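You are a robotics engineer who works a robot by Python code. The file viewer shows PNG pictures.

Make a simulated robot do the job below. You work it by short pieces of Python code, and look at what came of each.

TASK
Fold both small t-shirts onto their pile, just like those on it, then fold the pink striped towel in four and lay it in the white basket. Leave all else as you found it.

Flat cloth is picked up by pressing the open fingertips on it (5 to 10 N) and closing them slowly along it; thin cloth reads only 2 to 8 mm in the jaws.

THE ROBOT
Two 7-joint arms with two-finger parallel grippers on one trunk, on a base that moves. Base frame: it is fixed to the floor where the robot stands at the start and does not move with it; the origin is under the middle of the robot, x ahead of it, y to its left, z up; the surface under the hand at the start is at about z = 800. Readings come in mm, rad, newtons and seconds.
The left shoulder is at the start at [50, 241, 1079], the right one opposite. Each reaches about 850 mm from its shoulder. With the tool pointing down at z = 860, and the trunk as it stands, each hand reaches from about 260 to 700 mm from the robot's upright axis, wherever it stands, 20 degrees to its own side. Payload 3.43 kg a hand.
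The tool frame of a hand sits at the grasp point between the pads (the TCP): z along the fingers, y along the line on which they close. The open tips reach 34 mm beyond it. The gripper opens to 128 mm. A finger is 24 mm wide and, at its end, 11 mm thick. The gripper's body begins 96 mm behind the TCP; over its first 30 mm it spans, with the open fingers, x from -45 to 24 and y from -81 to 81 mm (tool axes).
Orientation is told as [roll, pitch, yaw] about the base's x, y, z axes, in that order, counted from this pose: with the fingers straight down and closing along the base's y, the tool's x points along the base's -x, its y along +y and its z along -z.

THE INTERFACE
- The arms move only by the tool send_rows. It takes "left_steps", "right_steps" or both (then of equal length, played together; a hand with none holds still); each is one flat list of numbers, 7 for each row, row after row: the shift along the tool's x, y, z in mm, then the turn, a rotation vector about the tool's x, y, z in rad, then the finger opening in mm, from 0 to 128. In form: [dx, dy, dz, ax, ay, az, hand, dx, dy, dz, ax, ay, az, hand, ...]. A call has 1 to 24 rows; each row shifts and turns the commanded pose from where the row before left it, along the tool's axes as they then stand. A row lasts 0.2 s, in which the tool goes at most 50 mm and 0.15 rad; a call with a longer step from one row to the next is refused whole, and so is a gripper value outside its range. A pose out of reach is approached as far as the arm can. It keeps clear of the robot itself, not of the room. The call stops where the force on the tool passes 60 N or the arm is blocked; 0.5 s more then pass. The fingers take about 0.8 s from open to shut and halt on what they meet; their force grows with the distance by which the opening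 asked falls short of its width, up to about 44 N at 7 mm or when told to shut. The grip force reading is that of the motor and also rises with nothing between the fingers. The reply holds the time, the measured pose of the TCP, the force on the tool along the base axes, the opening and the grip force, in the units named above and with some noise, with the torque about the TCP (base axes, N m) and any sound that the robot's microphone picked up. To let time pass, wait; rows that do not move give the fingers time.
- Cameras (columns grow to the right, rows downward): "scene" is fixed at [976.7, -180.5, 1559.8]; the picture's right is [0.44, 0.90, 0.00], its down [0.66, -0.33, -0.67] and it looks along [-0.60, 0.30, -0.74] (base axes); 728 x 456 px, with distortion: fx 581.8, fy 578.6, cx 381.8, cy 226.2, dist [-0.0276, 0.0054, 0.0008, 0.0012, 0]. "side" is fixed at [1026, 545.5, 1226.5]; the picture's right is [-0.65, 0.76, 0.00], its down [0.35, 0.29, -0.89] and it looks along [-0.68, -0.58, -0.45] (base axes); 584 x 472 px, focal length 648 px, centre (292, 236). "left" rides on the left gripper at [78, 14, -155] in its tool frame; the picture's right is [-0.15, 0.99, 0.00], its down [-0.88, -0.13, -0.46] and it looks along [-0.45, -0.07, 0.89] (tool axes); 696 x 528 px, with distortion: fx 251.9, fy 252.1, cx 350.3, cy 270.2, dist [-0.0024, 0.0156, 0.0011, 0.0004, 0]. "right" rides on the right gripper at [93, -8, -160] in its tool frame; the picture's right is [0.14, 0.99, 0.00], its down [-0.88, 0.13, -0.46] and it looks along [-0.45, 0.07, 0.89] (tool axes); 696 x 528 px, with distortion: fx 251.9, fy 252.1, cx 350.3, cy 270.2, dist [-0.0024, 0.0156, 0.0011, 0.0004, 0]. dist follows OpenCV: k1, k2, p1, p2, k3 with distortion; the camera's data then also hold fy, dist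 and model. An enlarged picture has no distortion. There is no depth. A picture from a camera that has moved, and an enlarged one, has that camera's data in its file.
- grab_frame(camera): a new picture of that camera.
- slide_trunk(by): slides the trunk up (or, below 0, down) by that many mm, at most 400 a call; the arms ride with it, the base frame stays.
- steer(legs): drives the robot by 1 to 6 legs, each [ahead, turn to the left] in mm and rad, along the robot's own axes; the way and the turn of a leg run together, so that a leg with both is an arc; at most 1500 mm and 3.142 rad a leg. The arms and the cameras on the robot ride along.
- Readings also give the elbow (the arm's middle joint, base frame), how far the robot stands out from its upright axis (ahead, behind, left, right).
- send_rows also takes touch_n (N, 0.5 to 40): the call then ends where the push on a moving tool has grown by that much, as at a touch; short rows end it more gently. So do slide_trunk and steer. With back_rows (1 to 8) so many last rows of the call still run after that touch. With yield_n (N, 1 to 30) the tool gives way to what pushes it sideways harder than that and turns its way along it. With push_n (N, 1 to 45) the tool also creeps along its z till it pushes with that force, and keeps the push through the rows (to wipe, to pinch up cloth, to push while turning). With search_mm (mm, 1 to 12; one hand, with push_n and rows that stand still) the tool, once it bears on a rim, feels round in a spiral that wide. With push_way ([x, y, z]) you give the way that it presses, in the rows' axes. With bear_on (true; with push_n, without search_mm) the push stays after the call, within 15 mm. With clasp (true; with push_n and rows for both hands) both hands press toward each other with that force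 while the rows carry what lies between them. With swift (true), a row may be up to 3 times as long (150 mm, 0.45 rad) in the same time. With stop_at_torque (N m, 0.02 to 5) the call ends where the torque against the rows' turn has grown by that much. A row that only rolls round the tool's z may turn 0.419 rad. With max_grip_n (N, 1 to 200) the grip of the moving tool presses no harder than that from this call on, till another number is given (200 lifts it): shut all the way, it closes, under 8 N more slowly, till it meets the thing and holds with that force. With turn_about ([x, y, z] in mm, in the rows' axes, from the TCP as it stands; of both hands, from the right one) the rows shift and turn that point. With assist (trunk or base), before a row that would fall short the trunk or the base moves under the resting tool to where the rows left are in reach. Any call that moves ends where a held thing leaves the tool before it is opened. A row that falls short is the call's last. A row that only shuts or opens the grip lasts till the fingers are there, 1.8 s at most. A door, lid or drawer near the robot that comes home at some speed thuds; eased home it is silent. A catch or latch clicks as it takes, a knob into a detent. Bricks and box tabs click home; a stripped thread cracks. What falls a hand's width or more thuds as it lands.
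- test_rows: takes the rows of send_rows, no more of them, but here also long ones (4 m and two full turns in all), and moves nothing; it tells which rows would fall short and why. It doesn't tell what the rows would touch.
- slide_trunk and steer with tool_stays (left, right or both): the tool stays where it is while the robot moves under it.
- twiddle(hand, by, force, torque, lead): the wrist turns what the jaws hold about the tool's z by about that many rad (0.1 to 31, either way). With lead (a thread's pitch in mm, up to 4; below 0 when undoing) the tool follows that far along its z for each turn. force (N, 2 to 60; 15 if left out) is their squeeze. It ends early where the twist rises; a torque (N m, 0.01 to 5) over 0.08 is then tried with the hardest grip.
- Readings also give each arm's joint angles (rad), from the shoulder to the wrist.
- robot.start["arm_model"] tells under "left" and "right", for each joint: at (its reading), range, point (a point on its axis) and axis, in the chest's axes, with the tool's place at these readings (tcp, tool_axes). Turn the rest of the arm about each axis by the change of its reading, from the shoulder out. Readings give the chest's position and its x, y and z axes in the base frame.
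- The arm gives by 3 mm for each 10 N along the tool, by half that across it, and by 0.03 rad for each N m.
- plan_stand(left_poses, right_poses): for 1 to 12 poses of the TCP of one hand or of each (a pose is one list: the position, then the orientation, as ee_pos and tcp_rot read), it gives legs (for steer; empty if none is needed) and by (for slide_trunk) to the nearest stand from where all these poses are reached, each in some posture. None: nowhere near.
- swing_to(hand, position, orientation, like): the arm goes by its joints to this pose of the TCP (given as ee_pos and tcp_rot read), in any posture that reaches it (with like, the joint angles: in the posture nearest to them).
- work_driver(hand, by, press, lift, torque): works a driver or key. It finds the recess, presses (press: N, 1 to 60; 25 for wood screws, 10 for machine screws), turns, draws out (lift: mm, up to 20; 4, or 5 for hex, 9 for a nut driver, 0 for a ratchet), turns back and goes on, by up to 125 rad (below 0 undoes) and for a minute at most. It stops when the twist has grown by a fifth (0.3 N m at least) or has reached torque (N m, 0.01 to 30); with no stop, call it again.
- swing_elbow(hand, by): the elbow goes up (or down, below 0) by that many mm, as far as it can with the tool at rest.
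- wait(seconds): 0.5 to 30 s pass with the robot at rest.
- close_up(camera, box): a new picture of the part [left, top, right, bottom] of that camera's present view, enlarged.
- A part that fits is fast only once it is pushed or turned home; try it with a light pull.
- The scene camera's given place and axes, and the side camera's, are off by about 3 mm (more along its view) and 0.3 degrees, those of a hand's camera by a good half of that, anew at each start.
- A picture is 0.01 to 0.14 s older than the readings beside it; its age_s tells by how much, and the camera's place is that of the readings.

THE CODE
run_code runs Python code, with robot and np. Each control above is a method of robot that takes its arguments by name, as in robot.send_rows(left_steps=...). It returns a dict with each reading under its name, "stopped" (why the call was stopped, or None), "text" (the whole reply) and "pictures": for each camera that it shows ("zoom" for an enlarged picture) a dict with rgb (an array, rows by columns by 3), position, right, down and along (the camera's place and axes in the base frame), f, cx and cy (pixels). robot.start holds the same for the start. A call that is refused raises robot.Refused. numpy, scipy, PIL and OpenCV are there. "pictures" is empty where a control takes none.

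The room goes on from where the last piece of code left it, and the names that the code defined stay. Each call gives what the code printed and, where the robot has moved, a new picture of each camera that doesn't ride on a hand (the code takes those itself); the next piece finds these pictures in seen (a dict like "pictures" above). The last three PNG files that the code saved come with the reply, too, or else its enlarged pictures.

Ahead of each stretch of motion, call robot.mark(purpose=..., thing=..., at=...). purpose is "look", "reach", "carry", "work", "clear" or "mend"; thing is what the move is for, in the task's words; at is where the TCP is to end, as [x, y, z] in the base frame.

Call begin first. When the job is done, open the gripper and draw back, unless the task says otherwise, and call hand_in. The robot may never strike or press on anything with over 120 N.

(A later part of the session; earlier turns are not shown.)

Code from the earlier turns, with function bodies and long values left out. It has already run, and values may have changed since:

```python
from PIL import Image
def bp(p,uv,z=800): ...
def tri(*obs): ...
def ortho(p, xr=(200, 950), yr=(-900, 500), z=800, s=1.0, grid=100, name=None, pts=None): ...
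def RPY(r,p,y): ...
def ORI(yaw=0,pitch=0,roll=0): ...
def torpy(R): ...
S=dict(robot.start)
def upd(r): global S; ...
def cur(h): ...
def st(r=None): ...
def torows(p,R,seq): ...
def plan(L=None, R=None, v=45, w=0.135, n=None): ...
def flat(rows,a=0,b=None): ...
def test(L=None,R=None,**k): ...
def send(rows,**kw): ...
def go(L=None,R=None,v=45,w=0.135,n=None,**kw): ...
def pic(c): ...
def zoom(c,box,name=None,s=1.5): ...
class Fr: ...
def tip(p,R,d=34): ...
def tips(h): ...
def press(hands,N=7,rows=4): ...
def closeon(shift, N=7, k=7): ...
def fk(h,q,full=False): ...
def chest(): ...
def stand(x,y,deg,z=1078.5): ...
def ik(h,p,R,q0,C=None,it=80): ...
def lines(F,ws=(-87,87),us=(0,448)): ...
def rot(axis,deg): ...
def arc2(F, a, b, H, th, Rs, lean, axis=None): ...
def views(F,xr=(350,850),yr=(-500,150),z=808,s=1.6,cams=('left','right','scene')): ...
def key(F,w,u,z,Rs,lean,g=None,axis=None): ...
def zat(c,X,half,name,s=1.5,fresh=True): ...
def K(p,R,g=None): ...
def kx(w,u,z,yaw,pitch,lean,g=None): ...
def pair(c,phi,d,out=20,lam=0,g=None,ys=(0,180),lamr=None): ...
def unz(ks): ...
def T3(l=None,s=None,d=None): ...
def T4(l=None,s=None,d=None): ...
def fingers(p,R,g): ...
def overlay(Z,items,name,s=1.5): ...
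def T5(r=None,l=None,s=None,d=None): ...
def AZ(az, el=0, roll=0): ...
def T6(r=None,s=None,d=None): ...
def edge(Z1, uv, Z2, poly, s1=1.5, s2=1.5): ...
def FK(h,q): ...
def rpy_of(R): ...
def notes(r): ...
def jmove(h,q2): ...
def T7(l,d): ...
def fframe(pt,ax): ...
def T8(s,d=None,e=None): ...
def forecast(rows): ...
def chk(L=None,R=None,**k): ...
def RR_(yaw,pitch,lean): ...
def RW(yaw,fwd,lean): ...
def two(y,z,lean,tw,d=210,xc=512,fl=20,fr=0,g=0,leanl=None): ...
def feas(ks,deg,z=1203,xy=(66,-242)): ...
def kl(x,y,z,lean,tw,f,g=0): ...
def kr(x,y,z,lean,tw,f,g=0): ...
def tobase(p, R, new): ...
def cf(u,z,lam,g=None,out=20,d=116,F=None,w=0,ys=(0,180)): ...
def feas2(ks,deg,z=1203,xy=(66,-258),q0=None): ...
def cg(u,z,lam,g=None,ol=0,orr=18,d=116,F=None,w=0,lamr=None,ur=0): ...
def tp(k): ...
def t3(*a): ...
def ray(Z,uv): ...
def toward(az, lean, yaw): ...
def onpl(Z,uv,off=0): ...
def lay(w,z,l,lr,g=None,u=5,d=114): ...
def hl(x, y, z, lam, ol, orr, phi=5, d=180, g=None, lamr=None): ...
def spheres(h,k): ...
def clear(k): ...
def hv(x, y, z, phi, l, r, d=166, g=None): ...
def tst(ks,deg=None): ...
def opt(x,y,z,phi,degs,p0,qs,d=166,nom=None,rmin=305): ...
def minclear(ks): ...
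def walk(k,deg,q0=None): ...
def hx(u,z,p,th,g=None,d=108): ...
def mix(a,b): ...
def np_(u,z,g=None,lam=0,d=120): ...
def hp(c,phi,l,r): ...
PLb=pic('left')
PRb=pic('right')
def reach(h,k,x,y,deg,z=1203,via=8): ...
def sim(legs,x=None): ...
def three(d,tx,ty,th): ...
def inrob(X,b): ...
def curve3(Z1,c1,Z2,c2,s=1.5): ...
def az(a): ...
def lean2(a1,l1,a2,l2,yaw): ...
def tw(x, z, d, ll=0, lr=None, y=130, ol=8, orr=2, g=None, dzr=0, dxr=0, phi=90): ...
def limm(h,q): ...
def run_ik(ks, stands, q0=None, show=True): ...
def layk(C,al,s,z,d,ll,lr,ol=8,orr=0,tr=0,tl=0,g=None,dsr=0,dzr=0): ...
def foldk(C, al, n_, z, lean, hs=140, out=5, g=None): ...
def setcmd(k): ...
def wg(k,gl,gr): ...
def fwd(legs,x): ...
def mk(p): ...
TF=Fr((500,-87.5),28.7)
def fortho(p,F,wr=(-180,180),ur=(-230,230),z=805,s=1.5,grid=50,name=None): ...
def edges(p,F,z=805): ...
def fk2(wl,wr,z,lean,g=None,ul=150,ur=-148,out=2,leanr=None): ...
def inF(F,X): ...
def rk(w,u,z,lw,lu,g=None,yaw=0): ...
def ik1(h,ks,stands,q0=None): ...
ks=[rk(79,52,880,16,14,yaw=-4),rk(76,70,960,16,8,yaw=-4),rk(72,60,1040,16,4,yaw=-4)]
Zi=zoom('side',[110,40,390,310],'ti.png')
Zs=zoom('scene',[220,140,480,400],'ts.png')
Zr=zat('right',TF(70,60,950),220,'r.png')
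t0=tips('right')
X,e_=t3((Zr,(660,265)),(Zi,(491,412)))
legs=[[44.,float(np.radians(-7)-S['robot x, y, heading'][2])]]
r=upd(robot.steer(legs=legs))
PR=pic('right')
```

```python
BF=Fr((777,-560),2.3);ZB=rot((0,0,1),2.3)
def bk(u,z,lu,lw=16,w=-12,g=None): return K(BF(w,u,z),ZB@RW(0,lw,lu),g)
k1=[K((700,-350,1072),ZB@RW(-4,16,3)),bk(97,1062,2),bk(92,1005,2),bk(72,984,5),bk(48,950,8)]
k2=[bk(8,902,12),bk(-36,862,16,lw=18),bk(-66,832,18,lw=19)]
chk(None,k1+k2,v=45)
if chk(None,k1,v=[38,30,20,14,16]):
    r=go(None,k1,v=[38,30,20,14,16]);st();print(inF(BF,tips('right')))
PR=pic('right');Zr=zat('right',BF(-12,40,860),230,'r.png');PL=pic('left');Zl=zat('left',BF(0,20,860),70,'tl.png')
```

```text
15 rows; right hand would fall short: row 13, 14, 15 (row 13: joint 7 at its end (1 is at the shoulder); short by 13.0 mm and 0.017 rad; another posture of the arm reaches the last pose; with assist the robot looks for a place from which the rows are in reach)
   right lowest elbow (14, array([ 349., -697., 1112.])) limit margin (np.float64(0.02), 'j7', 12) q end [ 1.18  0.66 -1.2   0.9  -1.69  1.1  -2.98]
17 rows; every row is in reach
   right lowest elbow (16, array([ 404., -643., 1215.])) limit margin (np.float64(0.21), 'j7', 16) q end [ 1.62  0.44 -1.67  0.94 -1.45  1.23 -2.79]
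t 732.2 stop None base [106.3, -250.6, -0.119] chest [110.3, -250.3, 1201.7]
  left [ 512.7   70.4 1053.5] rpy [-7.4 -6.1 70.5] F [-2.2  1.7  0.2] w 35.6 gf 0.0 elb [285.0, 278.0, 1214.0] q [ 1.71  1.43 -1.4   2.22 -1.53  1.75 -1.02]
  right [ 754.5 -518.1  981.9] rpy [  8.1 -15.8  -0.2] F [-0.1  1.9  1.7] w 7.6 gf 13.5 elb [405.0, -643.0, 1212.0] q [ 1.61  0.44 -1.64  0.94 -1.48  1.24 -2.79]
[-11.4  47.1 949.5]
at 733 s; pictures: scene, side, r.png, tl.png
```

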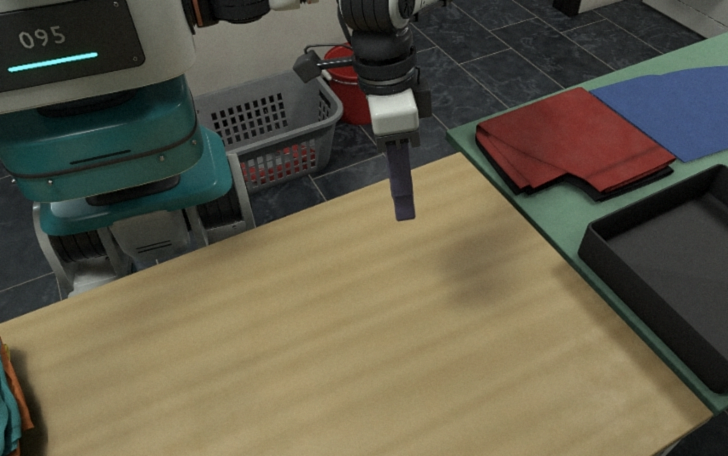

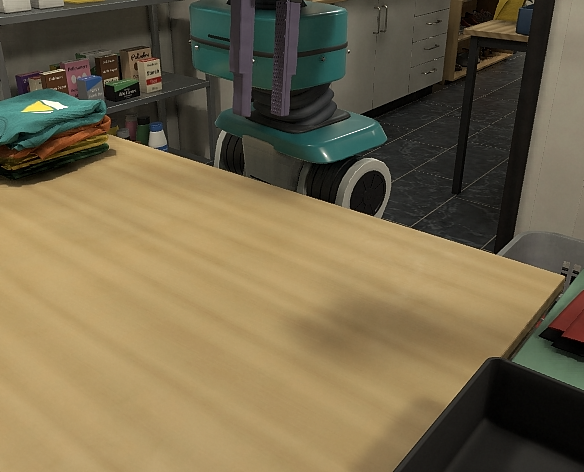

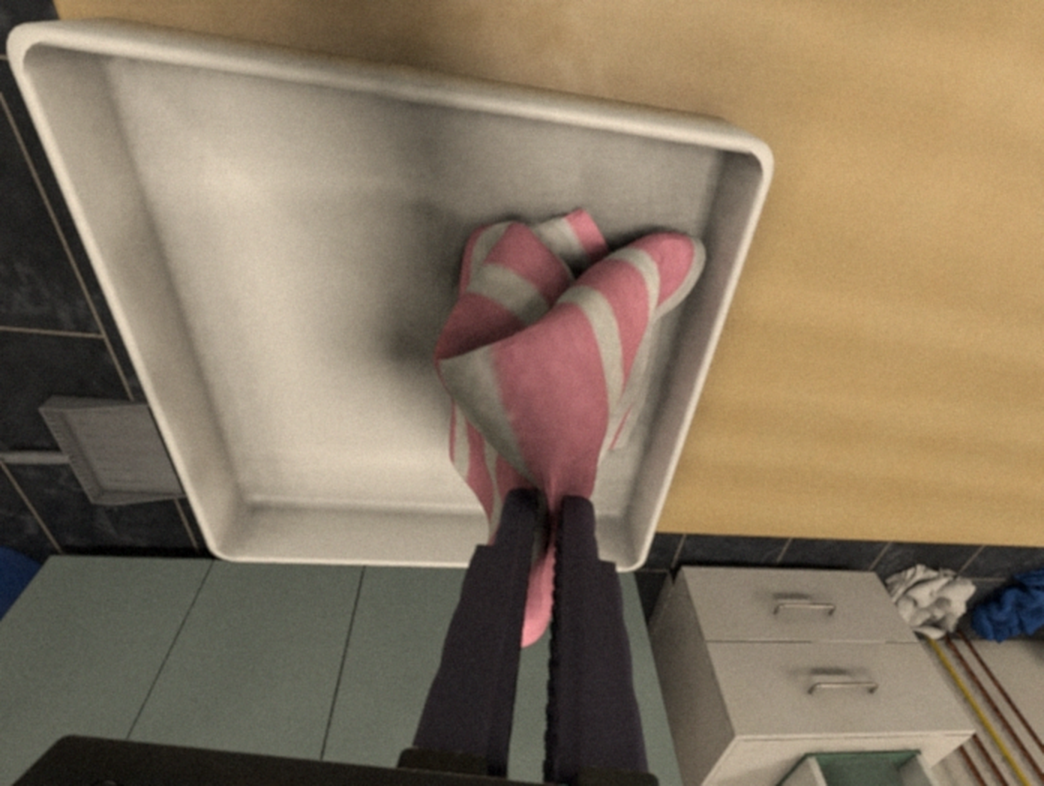

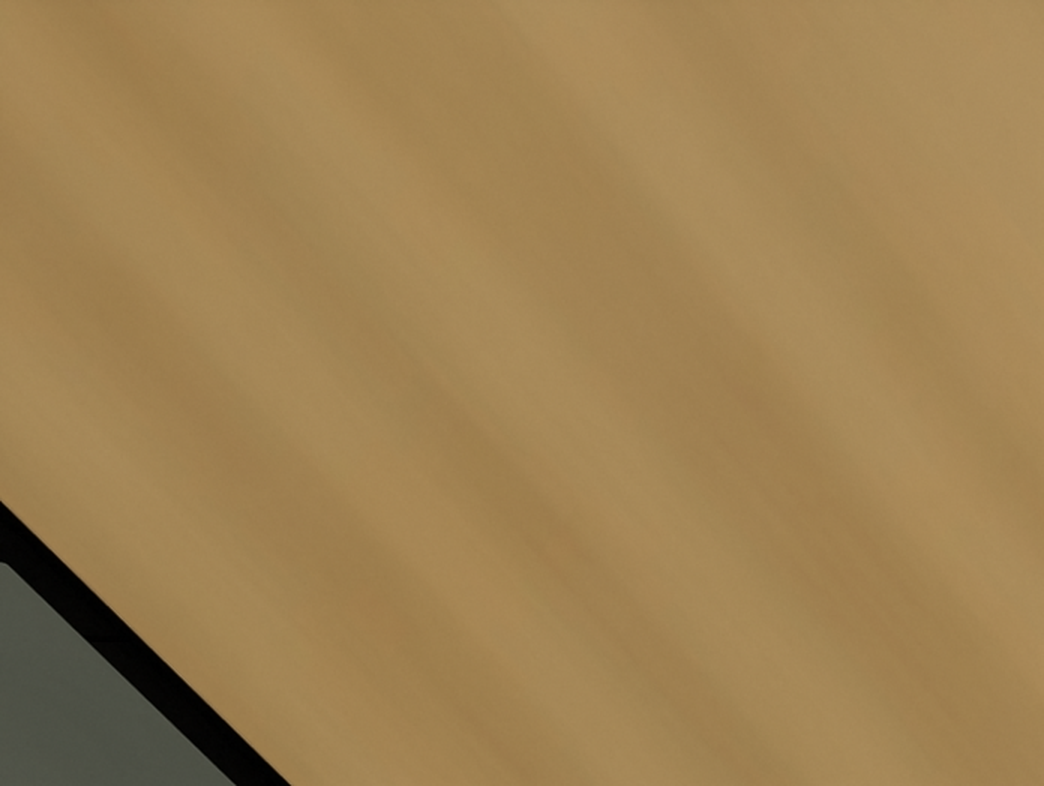

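```python
print('L1 near end',inF(BF,bp(Zr,np.array((585,210))/1.5,815)),inF(BF,bp(Zr,np.array((605,245))/1.5,815)),'L4 near',inF(BF,bp(Zr,np.array((703,255))/1.5,822)),'far',inF(BF,bp(Zr,np.array((628,435))/1.5,812)))
fortho(PR,BF,wr=(-140,140),ur=(-150,150),z=812,s=2.5,name='b.png')
def bk(u,z,lu,lw=16,w=-12,g=None,yaw=0): return K(BF(w,u,z),ZB@RW(yaw,lw,lu),g)
for lw,yaw,lu in [(26,-3,14),(24,-6,14),(28,0,16)]:
    k2=[bk(8,902,10,lw=(16*2+lw)/3,yaw=yaw/3),bk(-36,862,12,lw=(16+2*lw)/3,yaw=yaw*2/3),bk(-66,832,lu,lw=lw,yaw=yaw)]
    print(lw,yaw);chk(None,k2,v=18)
```

```text
L1 near end [-81.4  65.4 815. ] [-67.5  77.3 815. ] L4 near [-70.3 124.  822. ] far [ 40.7 112.4 812. ]
26 -3
11 rows; right hand would fall short: row 10, 11 (row 10: joint 7 at its end (1 is at the shoulder); short by 13.0 mm and 0.017 rad; another posture of the arm reaches the last pose; with assist the robot looks for a place from which the rows are in reach)
   right lowest elbow (10, array([ 350., -703., 1125.])) limit margin (np.float64(0.02), 'j7', 8) q end [ 1.25  0.68 -1.4   0.95 -1.57  0.91 -2.98]
24 -6
11 rows; right hand would fall short: row 10, 11 (row 10: joint 7 at its end (1 is at the shoulder); short by 7.0 mm and 0.017 rad; another posture of the arm reaches the last pose; with assist the robot looks for a place from which the rows are in reach)
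   right lowest elbow (10, array([ 357., -694., 1123.])) limit margin (np.float64(0.02), 'j7', 8) q end [ 1.24  0.64 -1.35  0.88 -1.57  0.98 -2.98]
28 0
11 rows; right hand would fall short: row 9, 10, 11 (row 9: joint 7 at its end (1 is at the shoulder); short by 5.0 mm and 0.017 rad; another posture of the arm reaches the last pose; with assist the robot looks for a place from which the rows are in reach)
   right lowest elbow (10, array([ 339., -713., 1124.])) limit margin (np.float64(0.02), 'j7', 7) q end [ 1.24  0.73 -1.42  1.03 -1.57  0.85 -2.98]
at 733 s; pictures: scene, side, b.png
```

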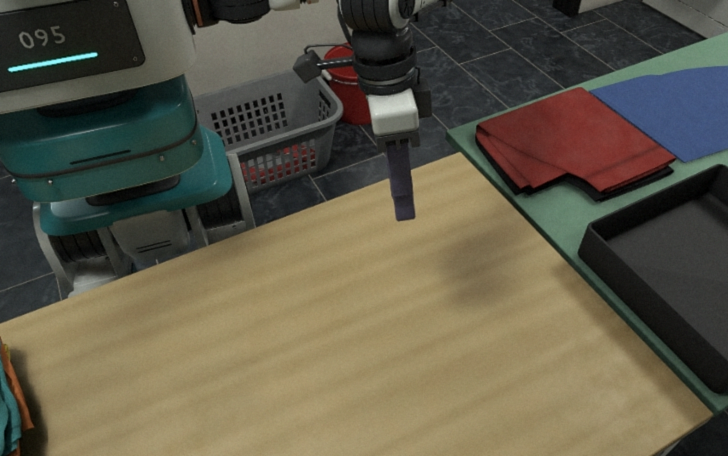

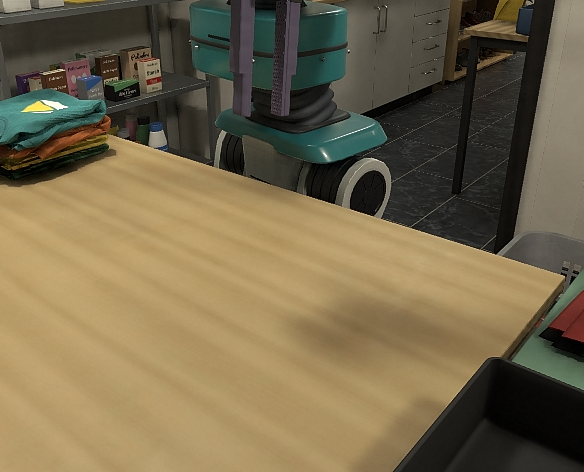

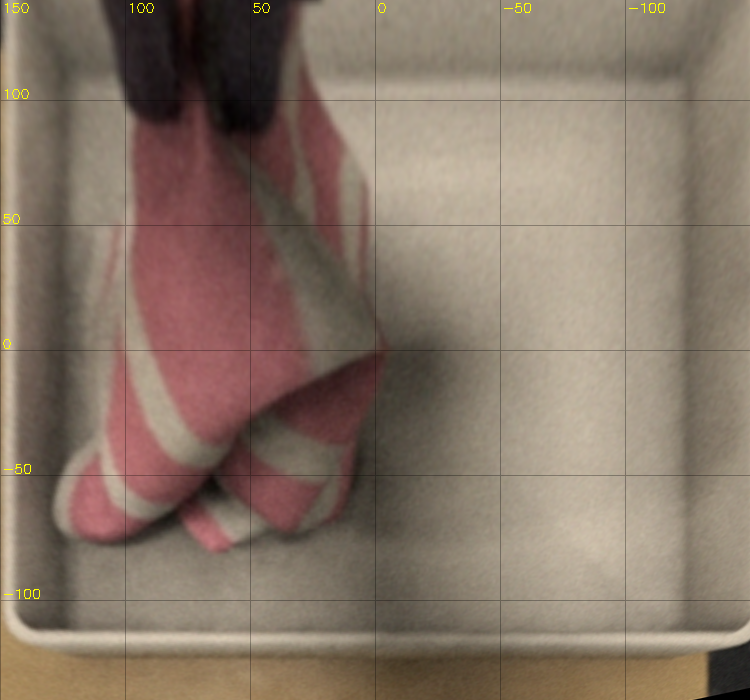

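```python
for lw,yaw,lu in [(24,-8,8),(24,-12,8),(26,-12,12),(28,-8,4)]:
    k2=[bk(6,902,8,lw=(16*2+lw)/3,yaw=yaw/2),bk(-40,864,8,lw=(16+2*lw)/3,yaw=yaw*.85),bk(-73,834,lu,lw=lw,yaw=yaw)]
    print(lw,yaw,lu);chk(None,k2,v=18)
```

```text
24 -8 8
11 rows; every row is in reach
   right lowest elbow (10, array([ 368., -690., 1148.])) limit margin (np.float64(0.07), 'j7', 10) q end [ 1.37  0.62 -1.62  0.87 -1.47  0.91 -2.93]
24 -12 8
11 rows; every row is in reach
   right lowest elbow (10, array([ 368., -690., 1148.])) limit margin (np.float64(0.14), 'j7', 10) q end [ 1.37  0.62 -1.62  0.87 -1.47  0.91 -2.86]
26 -12 12
11 rows; every row is in reach
   right lowest elbow (10, array([ 359., -698., 1142.])) limit margin (np.float64(0.08), 'j7', 10) q end [ 1.34  0.66 -1.57  0.87 -1.41  0.88 -2.92]
28 -8 4
11 rows; every row is in reach
   right lowest elbow (10, array([ 357., -704., 1153.])) limit margin (np.float64(0.2), 'j7', 7) q end [ 1.39  0.68 -1.69  1.03 -1.62  0.81 -2.76]
at 733 s; pictures: scene, side
```

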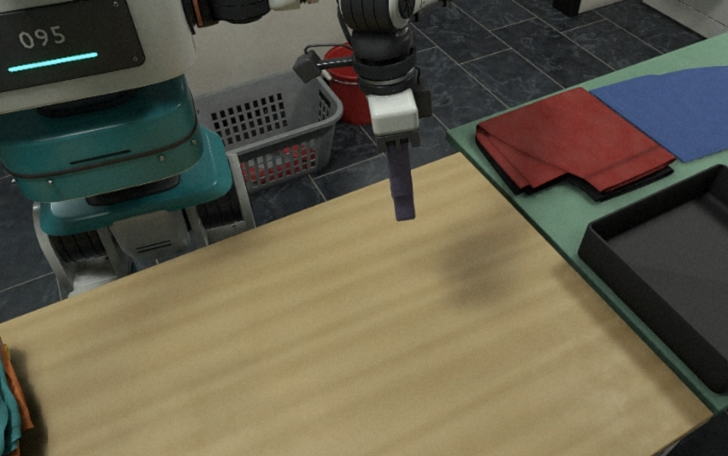

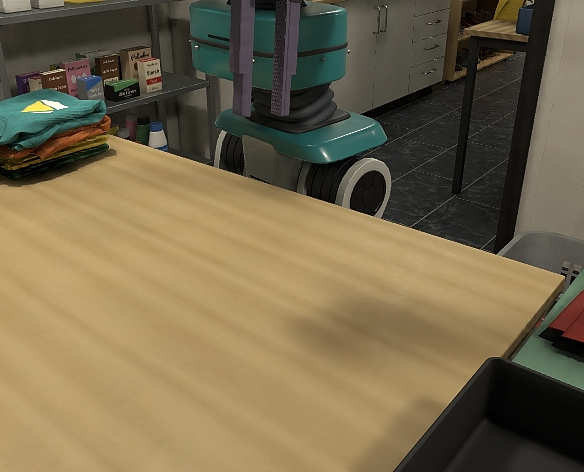

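```python
k2=[bk(6,904,8,lw=19,yaw=-3),bk(-38,868,8,lw=22,yaw=-6),bk(-64,840,7,lw=25,yaw=-7)]
if chk(None,k2,v=18):
    r=go(None,k2,v=18);st();print(inF(BF,tips('right')))
PR=pic('right');Zr=zat('right',BF(-20,10,820),230,'r.png');fortho(PR,BF,wr=(-140,140),ur=(-150,150),z=822,s=2.5,name='b.png')
pass
```

```text
11 rows; every row is in reach
   right lowest elbow (10, array([ 365., -695., 1153.])) limit margin (np.float64(0.14), 'j7', 10) q end [ 1.39  0.65 -1.65  0.95 -1.53  0.89 -2.87]
t 735.2 stop None base [106.3, -250.6, -0.119] chest [110.3, -250.4, 1202.8]
  left [ 512.8   70.3 1053.4] rpy [-7.4 -6.1 70.5] F [-1.6  1.7  0. ] w 35.6 gf 0.0 elb [285.0, 278.0, 1215.0] q [ 1.71  1.43 -1.41  2.22 -1.53  1.75 -1.02]
  right [ 753.8 -627.8  869.7] rpy [ 11.1 -23.7  -8.4] F [-0.4  2.5  1.8] w 7.6 gf 13.1 elb [366.0, -694.0, 1155.0] q [ 1.4   0.64 -1.67  0.94 -1.5   0.87 -2.88]
[-11.5 -62.9 839.2]
at 735 s; pictures: scene, side, r.png, b.png
```

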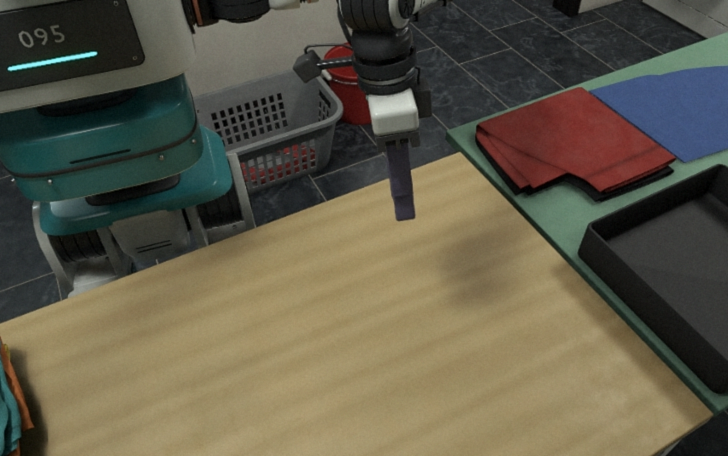

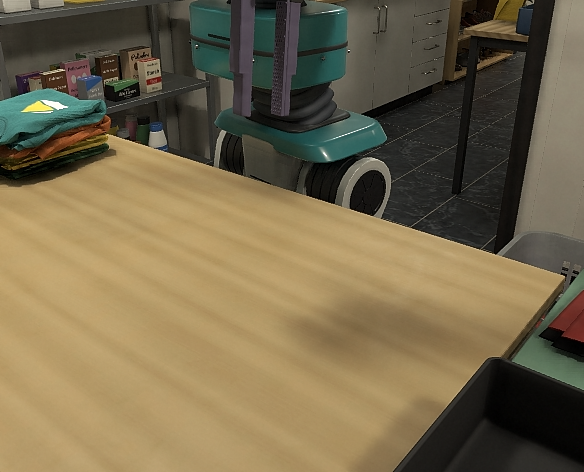

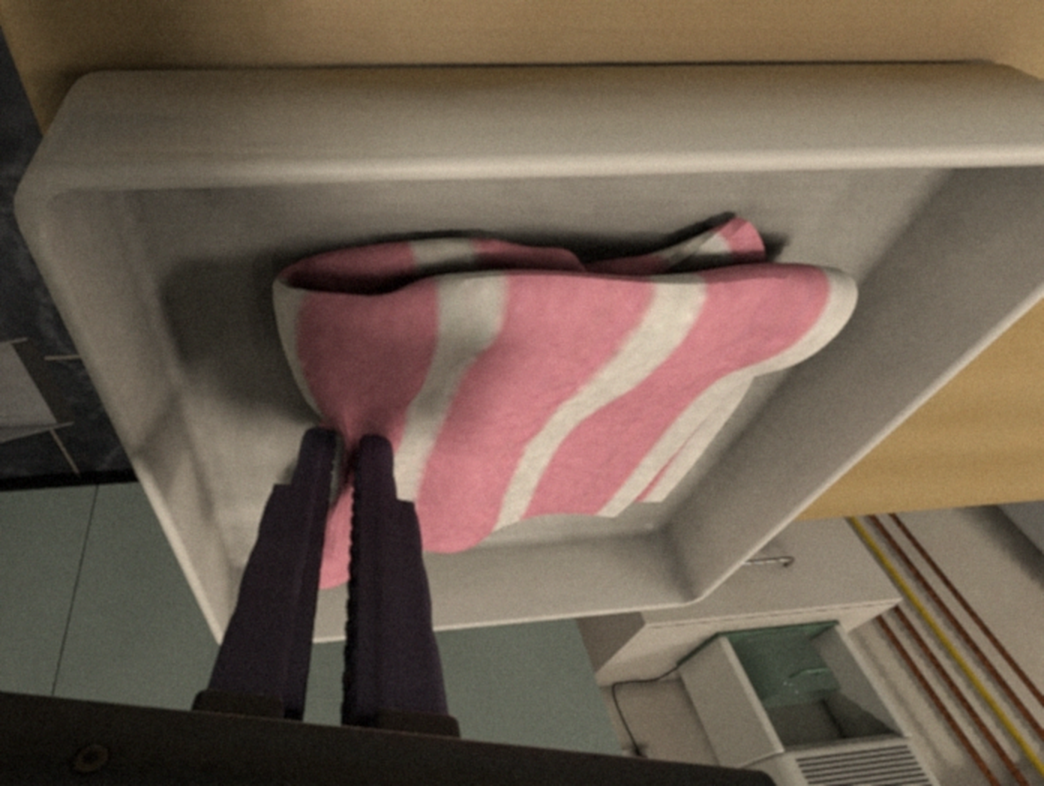

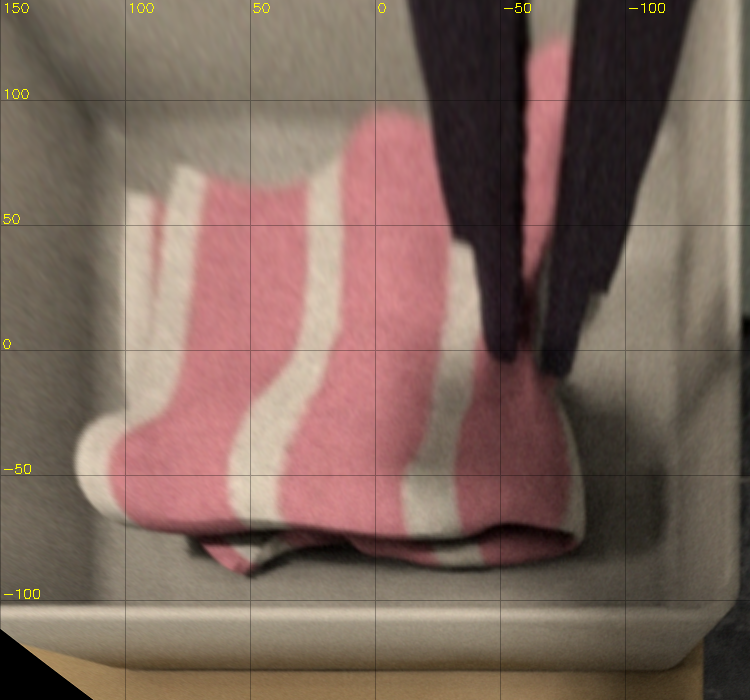

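```python
k3=[bk(-80,850,4,lw=27,yaw=-8),bk(-93,846,2,lw=28,yaw=-8)]
if chk(None,k3,v=10):
    r=go(None,k3,v=10);st();print(inF(BF,tips('right')))
PR=pic('right');Zr=zat('right',BF(-20,0,820),230,'r.png');fortho(PR,BF,wr=(-140,140),ur=(-150,150),z=822,s=2.5,name='b.png')
pass
```

```text
4 rows; every row is in reach
   right lowest elbow (0, array([ 362., -700., 1159.])) limit margin (np.float64(0.16), 'j7', 0) q end [ 1.42  0.7  -1.72  1.02 -1.61  0.82 -2.79]
t 736.4 stop None base [106.3, -250.6, -0.119] chest [110.3, -250.4, 1202.8]
  left [ 512.8   70.3 1053.5] rpy [-7.4 -6.1 70.5] F [-1.7  1.3  0.6] w 35.6 gf 0.1 elb [285.0, 278.0, 1215.0] q [ 1.71  1.43 -1.41  2.22 -1.53  1.75 -1.02]
  right [ 752.3 -655.5  876.7] rpy [  6.7 -27.4  -7.6] F [0.9 2.8 0.3] w 7.6 gf 13.1 elb [354.0, -709.0, 1162.0] q [ 1.42  0.7  -1.71  1.02 -1.61  0.82 -2.8 ]
[-12.5 -93.2 846.7]
at 736 s; pictures: scene, side, r.png, b.png
```

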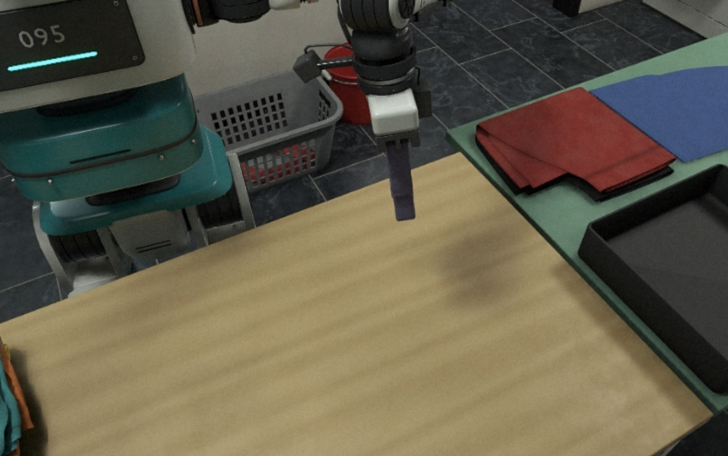

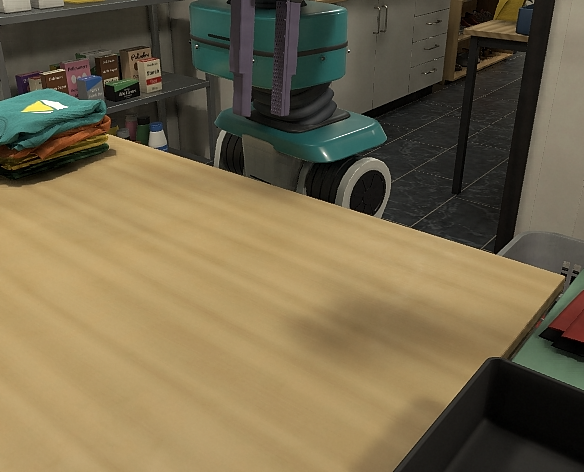

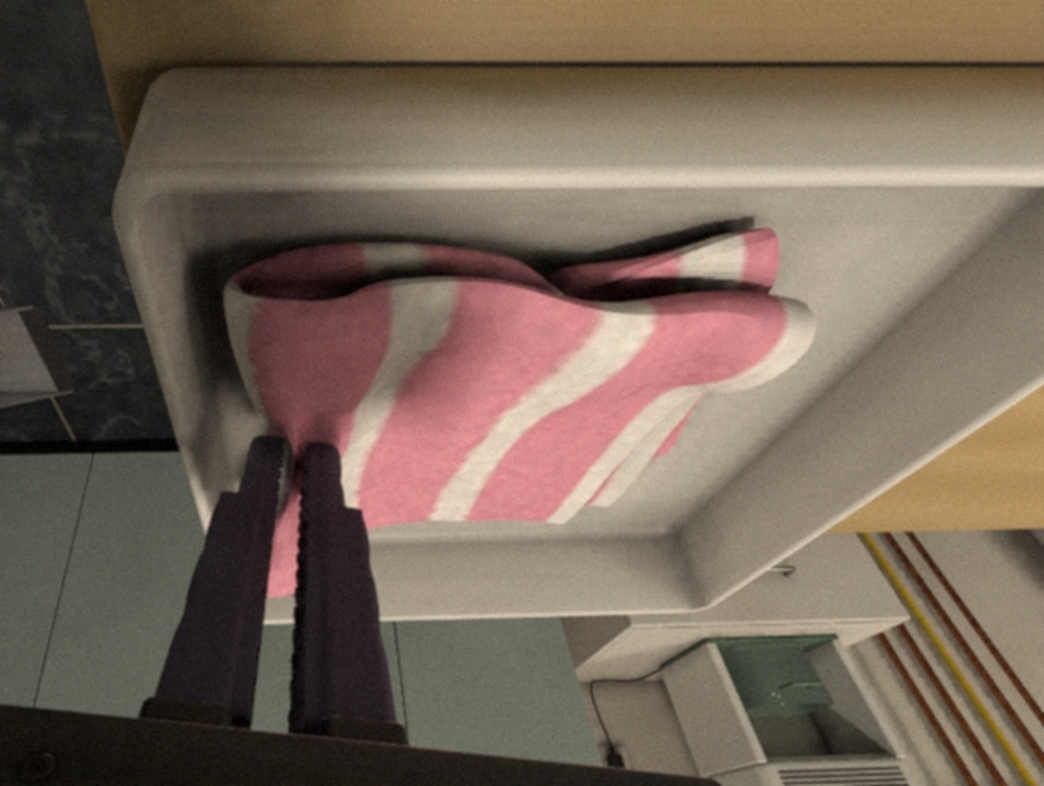

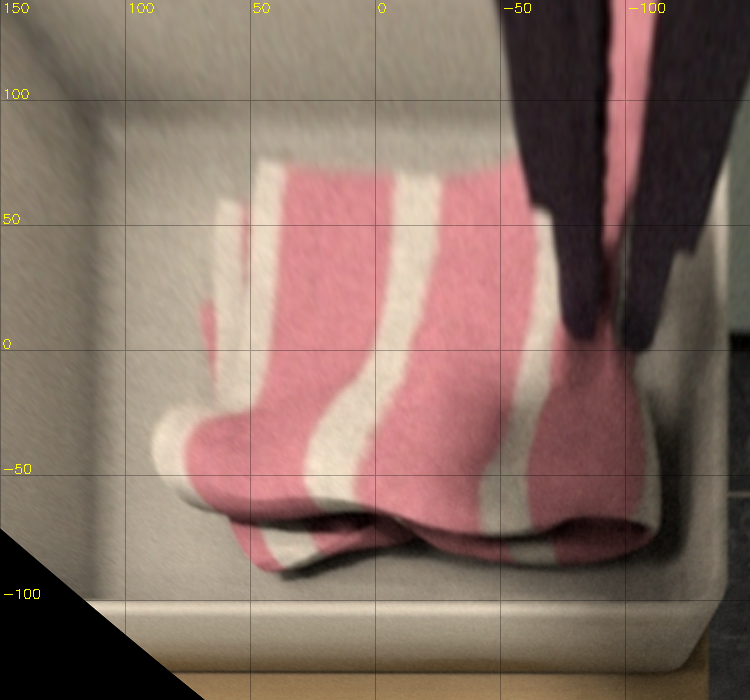

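```python
Z1=zat('right',BF(-75,-5,815),100,'r.png');Z2=zat('right',BF(-20,50,815),100,'b.png')
for nm,uv in []:pass
```

```text
at 736 s; pictures: r.png, b.png
```

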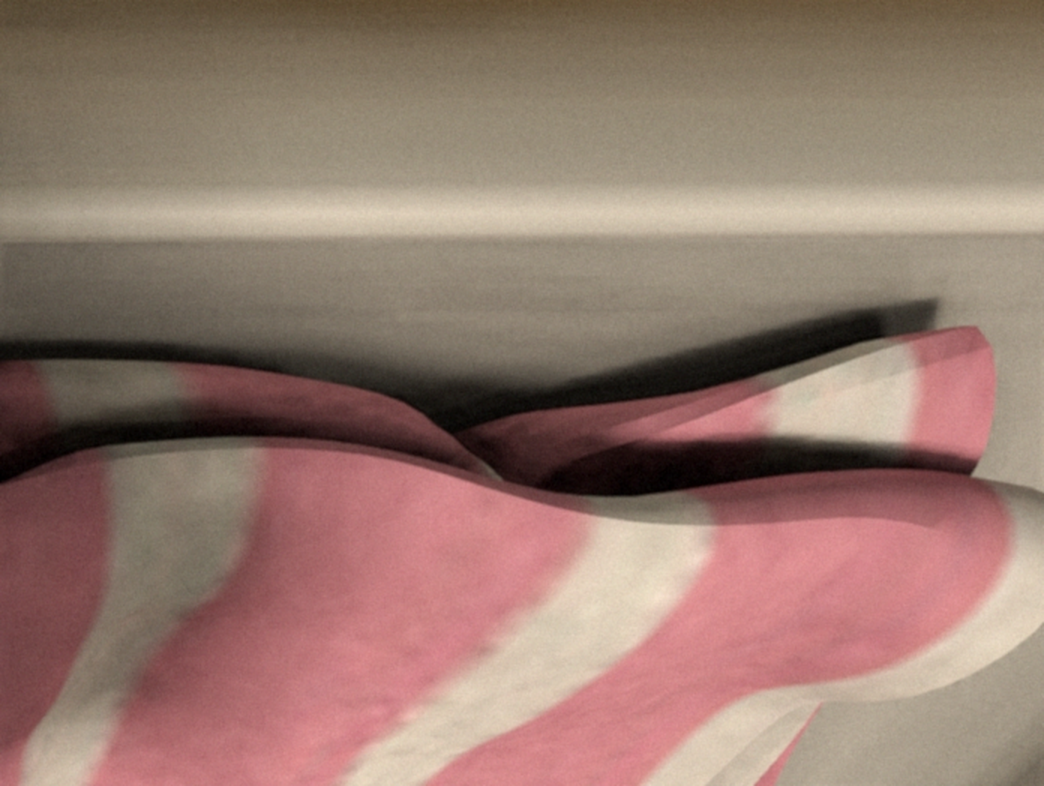

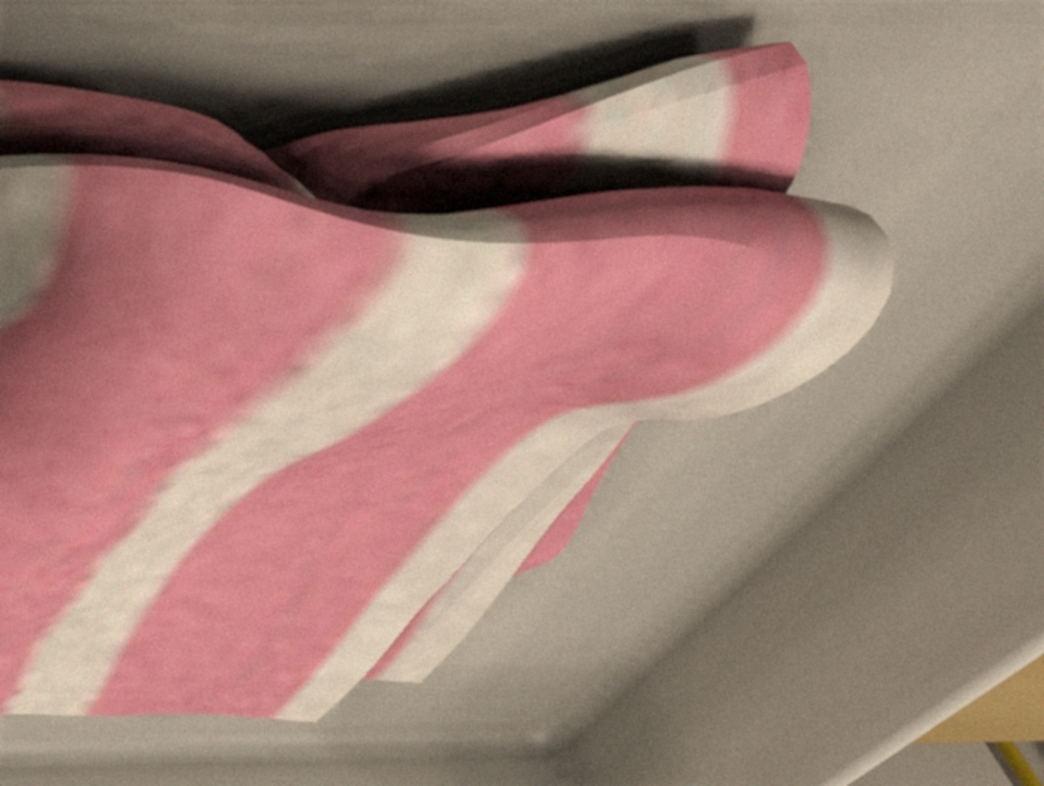

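```python
def bx_(w,z,lw,lu=-2,u=-8,g=None,yaw=-90): return K(BF(w,u,z),ZB@RW(yaw,lw,lu),g)
k1=[bk(-62,905,4,lw=24,yaw=-8),bk(-25,985,2,lw=20,yaw=-10),bk(-12,1068,0,lw=20,yaw=-25,w=5),bx_(72,1066,29)]
k2=[bx_(78,1008,30),bx_(52,976,28),bx_(14,943,24),bx_(-25,905,19),bx_(-57,868,14),bx_(-78,834,10)]
print(ik1('right',k1+k2,[(110.3,-250.4,-6.8,1202)]*10))
chk(None,k1+k2)
if chk(None,k1,v=32):
    robot.mark(purpose='mend',thing='pink striped towel, pleat in the lower half',at=[float(v) for v in k2[-1][0]])
    r=go(None,k1,v=32);st();print(inF(BF,tips('right')))
PR=pic('right');Zr=zat('right',BF(60,0,930),230,'r.png')
```

```text
0/0.24j7 e1.0 | 0/0.34j7 e1.0 | 0/0.53j7 e0.8 | 0/0.50j4 e0.5 | 0/0.58j4 e0.6 | 0/0.79j4 e0.8 | 0/0.80j3 e1.0 | 0/0.77j3 e1.1 | 0/0.74j3 e1.2 | 0/0.72j3 e1.1
25 rows; every row is in reach
   right lowest elbow (0, array([ 359., -705., 1177.])) limit margin (np.float64(0.22), 'j7', 0) q end [ 1.52  0.55 -1.84  1.14 -1.6   1.14 -1.11]
18 rows; every row is in reach
   right lowest elbow (0, array([ 357., -707., 1172.])) limit margin (np.float64(0.22), 'j7', 0) q end [ 1.76  0.26 -1.67  0.54 -1.53  1.21 -1.45]
t 741.0 stop None base [106.3, -250.6, -0.119] chest [110.3, -250.5, 1202.8]
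  left [ 512.8   70.2 1053.5] rpy [-7.4 -6.1 70.5] F [-2.2  1.5  0.7] w 35.6 gf 0.0 elb [285.0, 278.0, 1215.0] q [ 1.71  1.43 -1.41  2.22 -1.53  1.75 -1.02]
  right [ 833.6 -564.2 1094.8] rpy [ 29.1  -2.4 -87.9] F [-0.7 -1.5 -1.3] w 7.3 gf 11.9 elb [423.0, -590.0, 1256.0] q [ 1.75  0.25 -1.63  0.54 -1.57  1.21 -1.44]
[  72.9   -7.8 1065.1]
at 742 s; pictures: scene, side, r.png
```

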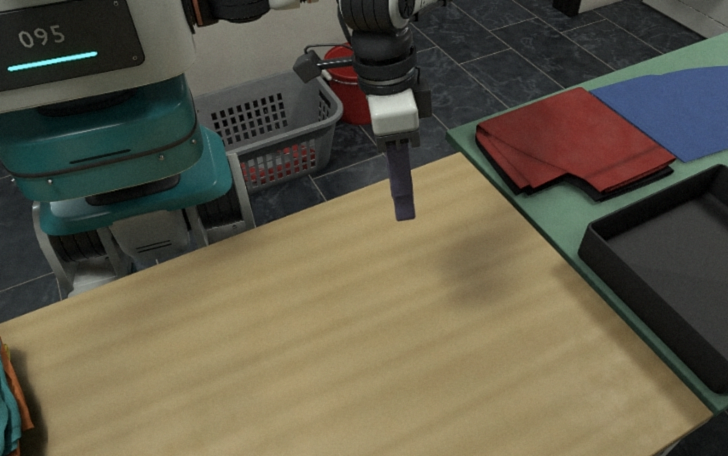

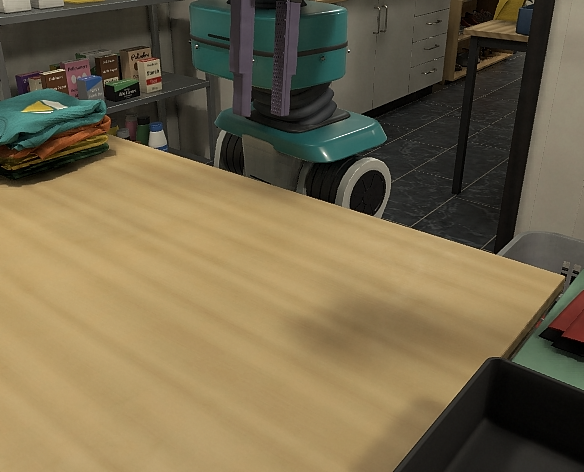

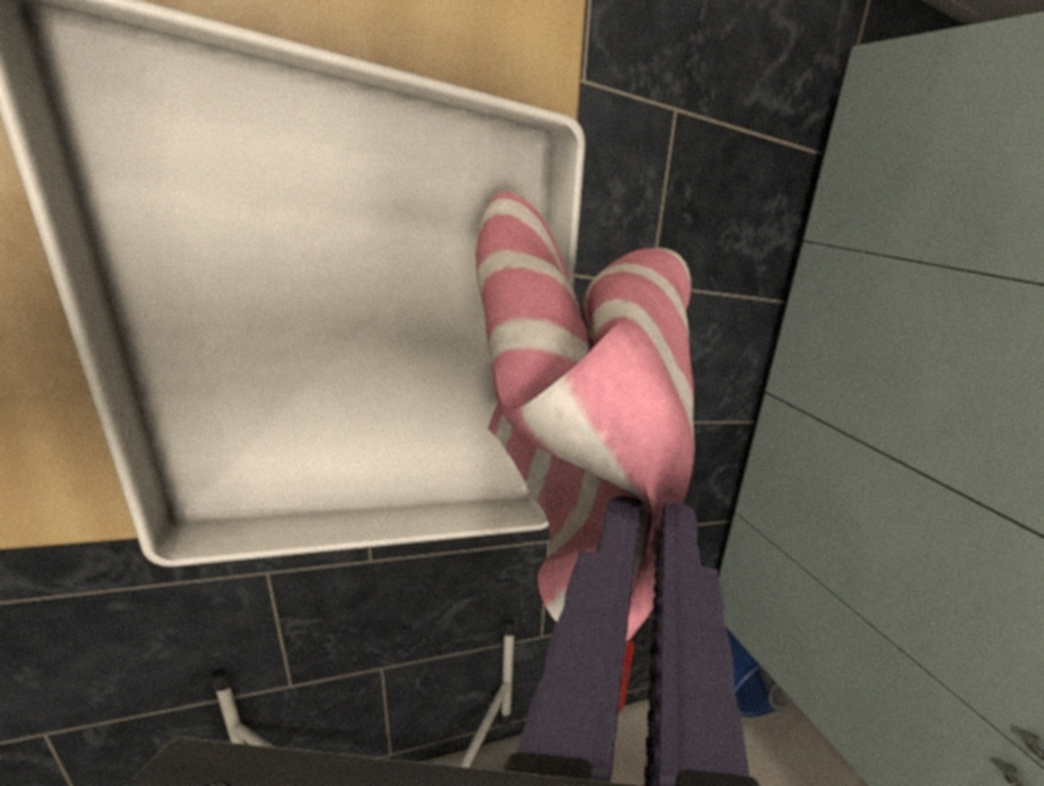

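```python
for nm,uv,zz in [('L1 tube end',(507,193),(860,875)),('L1 tube end in',(560,255),(860,875)),('L1 open corner',(489,430),(865,885)),('L4 tube end',(680,255),(910,930))]:
    print(nm,[inF(BF,bp(Zr,np.array(uv)/1.5,z)) for z in zz])
print(inF(BF,PR['position']))
fortho(PR,BF,wr=(-140,190),ur=(-150,150),z=853,s=2,name='b.png')
pass
```

```text
L1 tube end [array([ 72.5,  88.4, 860. ]), array([ 68.4,  88.5, 875. ])]
L1 tube end in [array([104.9,  61.5, 860. ]), array([ 99.5,  62.7, 875. ])]
L1 open corner [array([ 63.2, -45.8, 865. ]), array([ 58.3, -38.2, 885. ])]
L4 tube end [array([157.6,  74.1, 910. ]), array([145.9,  75.1, 930. ])]
[ -25.7   90.2 1223.6]
at 742 s; pictures: b.png
```

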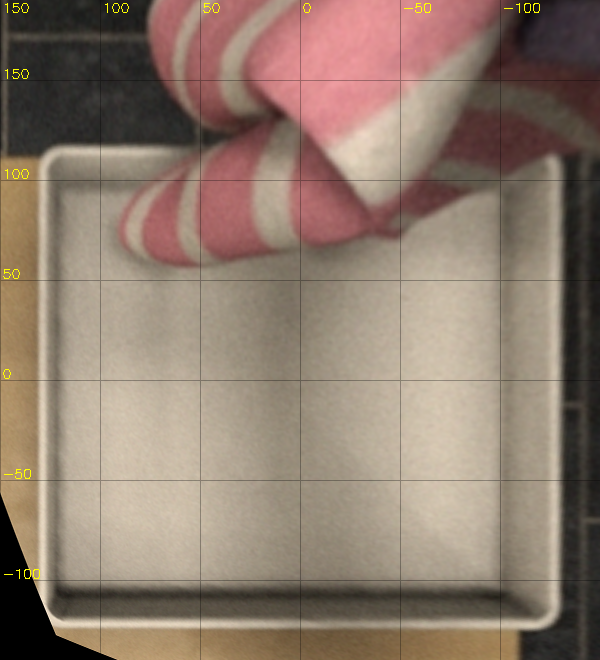

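```python
k2=[bx_(82,1014,30,u=-22),bx_(52,986,26,u=-21),bx_(9,951,21,u=-18),bx_(-31,913,16,u=-14),bx_(-62,875,12,u=-11)]
if chk(None,k2,v=18):
    r=go(None,k2,v=18);st();print(inF(BF,tips('right')))
PR=pic('right');Zr=zat('right',BF(0,0,830),230,'r.png');fortho(PR,BF,wr=(-140,150),ur=(-150,150),z=820,s=2.4,name='b.png')
pass
```

```text
16 rows; every row is in reach
   right lowest elbow (15, array([ 384., -676., 1194.])) limit margin (np.float64(0.48), 'j4', 3) q end [ 1.55  0.56 -1.76  1.13 -1.62  1.21 -1.13]
t 746.2 stop None base [106.3, -250.6, -0.119] chest [110.3, -250.4, 1202.1]
  left [ 512.8   70.3 1053.5] rpy [-7.4 -6.1 70.5] F [-2.2  1.3  1.3] w 35.6 gf 0.1 elb [285.0, 278.0, 1214.0] q [ 1.71  1.43 -1.41  2.22 -1.53  1.75 -1.02]
  right [ 707.5 -572.   907.8] rpy [ 11.8  -1.7 -87.6] F [-0.4 -0.7 -0.5] w 6.9 gf 10.1 elb [385.0, -675.0, 1198.0] q [ 1.57  0.56 -1.8   1.13 -1.59  1.19 -1.14]
[-63.  -10.2 874.5]
at 746 s; pictures: scene, side, r.png, b.png
```

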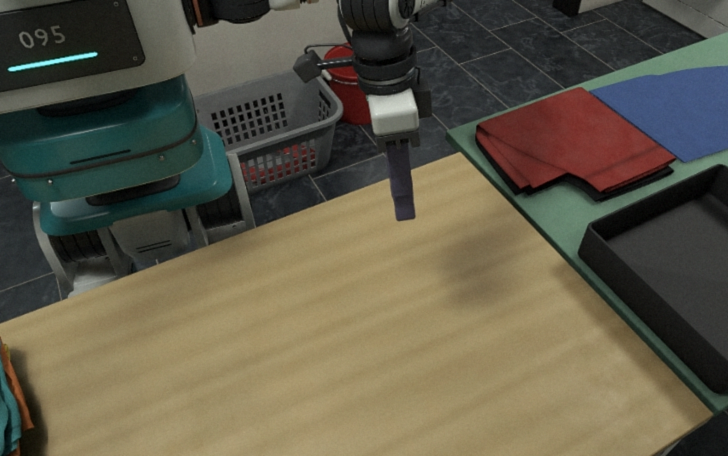

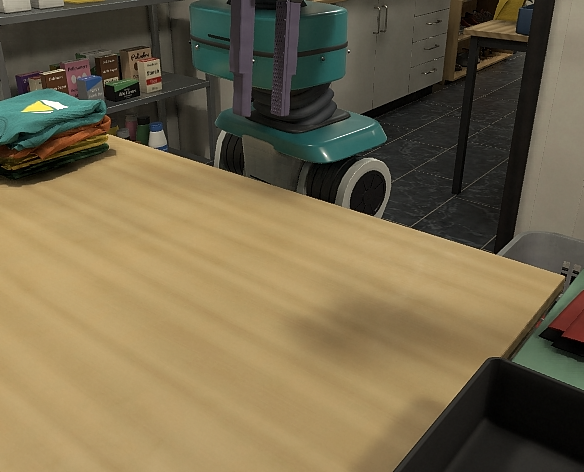

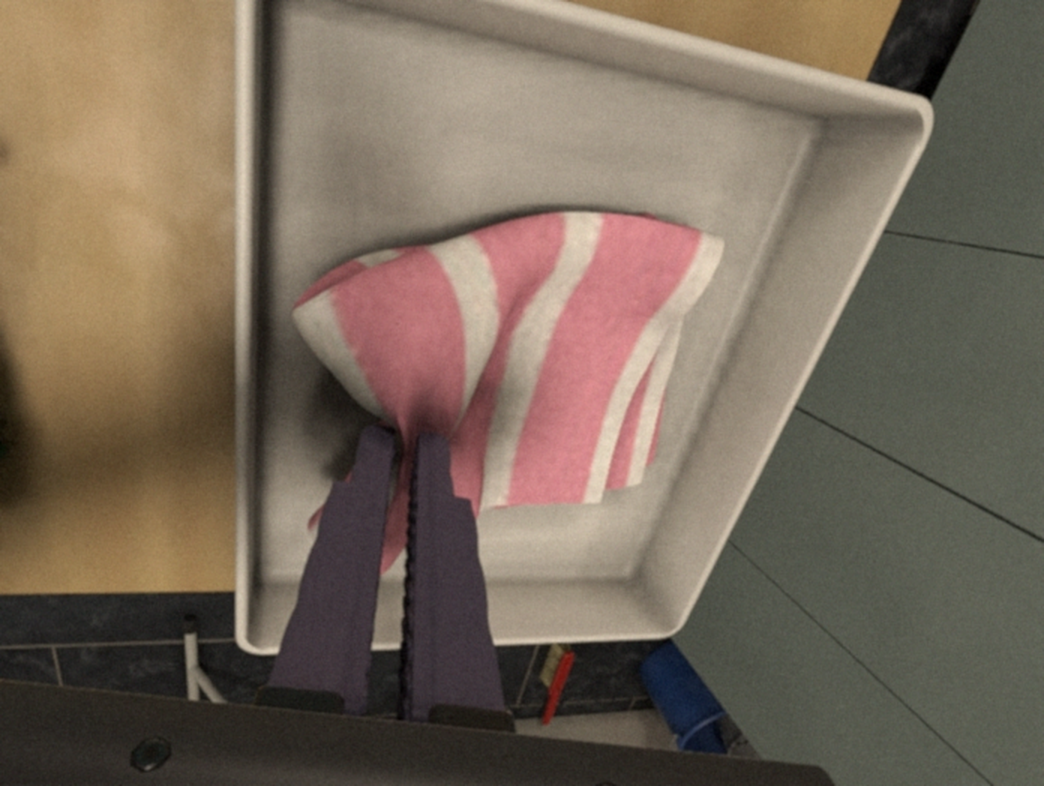

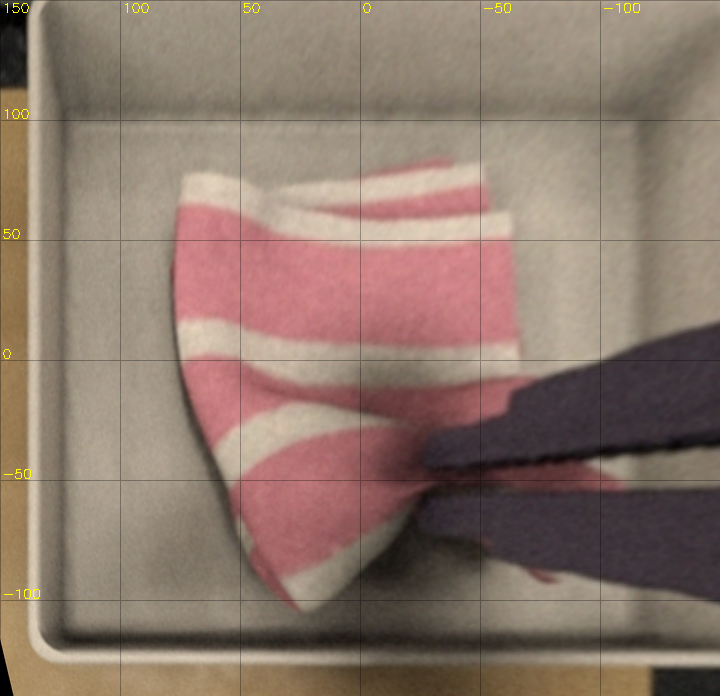

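```python
k3=[bx_(-74,856,10,u=-7),bx_(-78,836,8,u=-4)]
if chk(None,k3,v=12):
    r=go(None,k3,v=12);st();print(inF(BF,tips('right')))
PR=pic('right');Zr=zat('right',BF(0,0,830),260,'r.png');fortho(PR,BF,wr=(-140,150),ur=(-150,150),z=822,s=2.4,name='b.png')
pass
```

```text
4 rows; every row is in reach
   right lowest elbow (3, array([ 391., -665., 1181.])) limit margin (np.float64(0.75), 'j3', 3) q end [ 1.51  0.52 -1.82  1.09 -1.58  1.19 -1.14]
t 747.5 stop None base [106.3, -250.6, -0.119] chest [110.4, -250.3, 1202.1]
  left [ 512.8   70.4 1053.4] rpy [-7.4 -6.1 70.5] F [-2.4  1.9  1.2] w 35.6 gf 0.0 elb [285.0, 278.0, 1214.0] q [ 1.71  1.43 -1.41  2.22 -1.53  1.75 -1.02]
  right [ 695.2 -565.9  870.8] rpy [  8.1  -2.3 -87.7] F [-0.9 -0.8  1.8] w 6.9 gf 9.4 elb [391.0, -665.0, 1181.0] q [ 1.51  0.52 -1.82  1.09 -1.59  1.19 -1.14]
[-77.2  -4.  837.2]
at 747 s; pictures: scene, side, r.png, b.png
```

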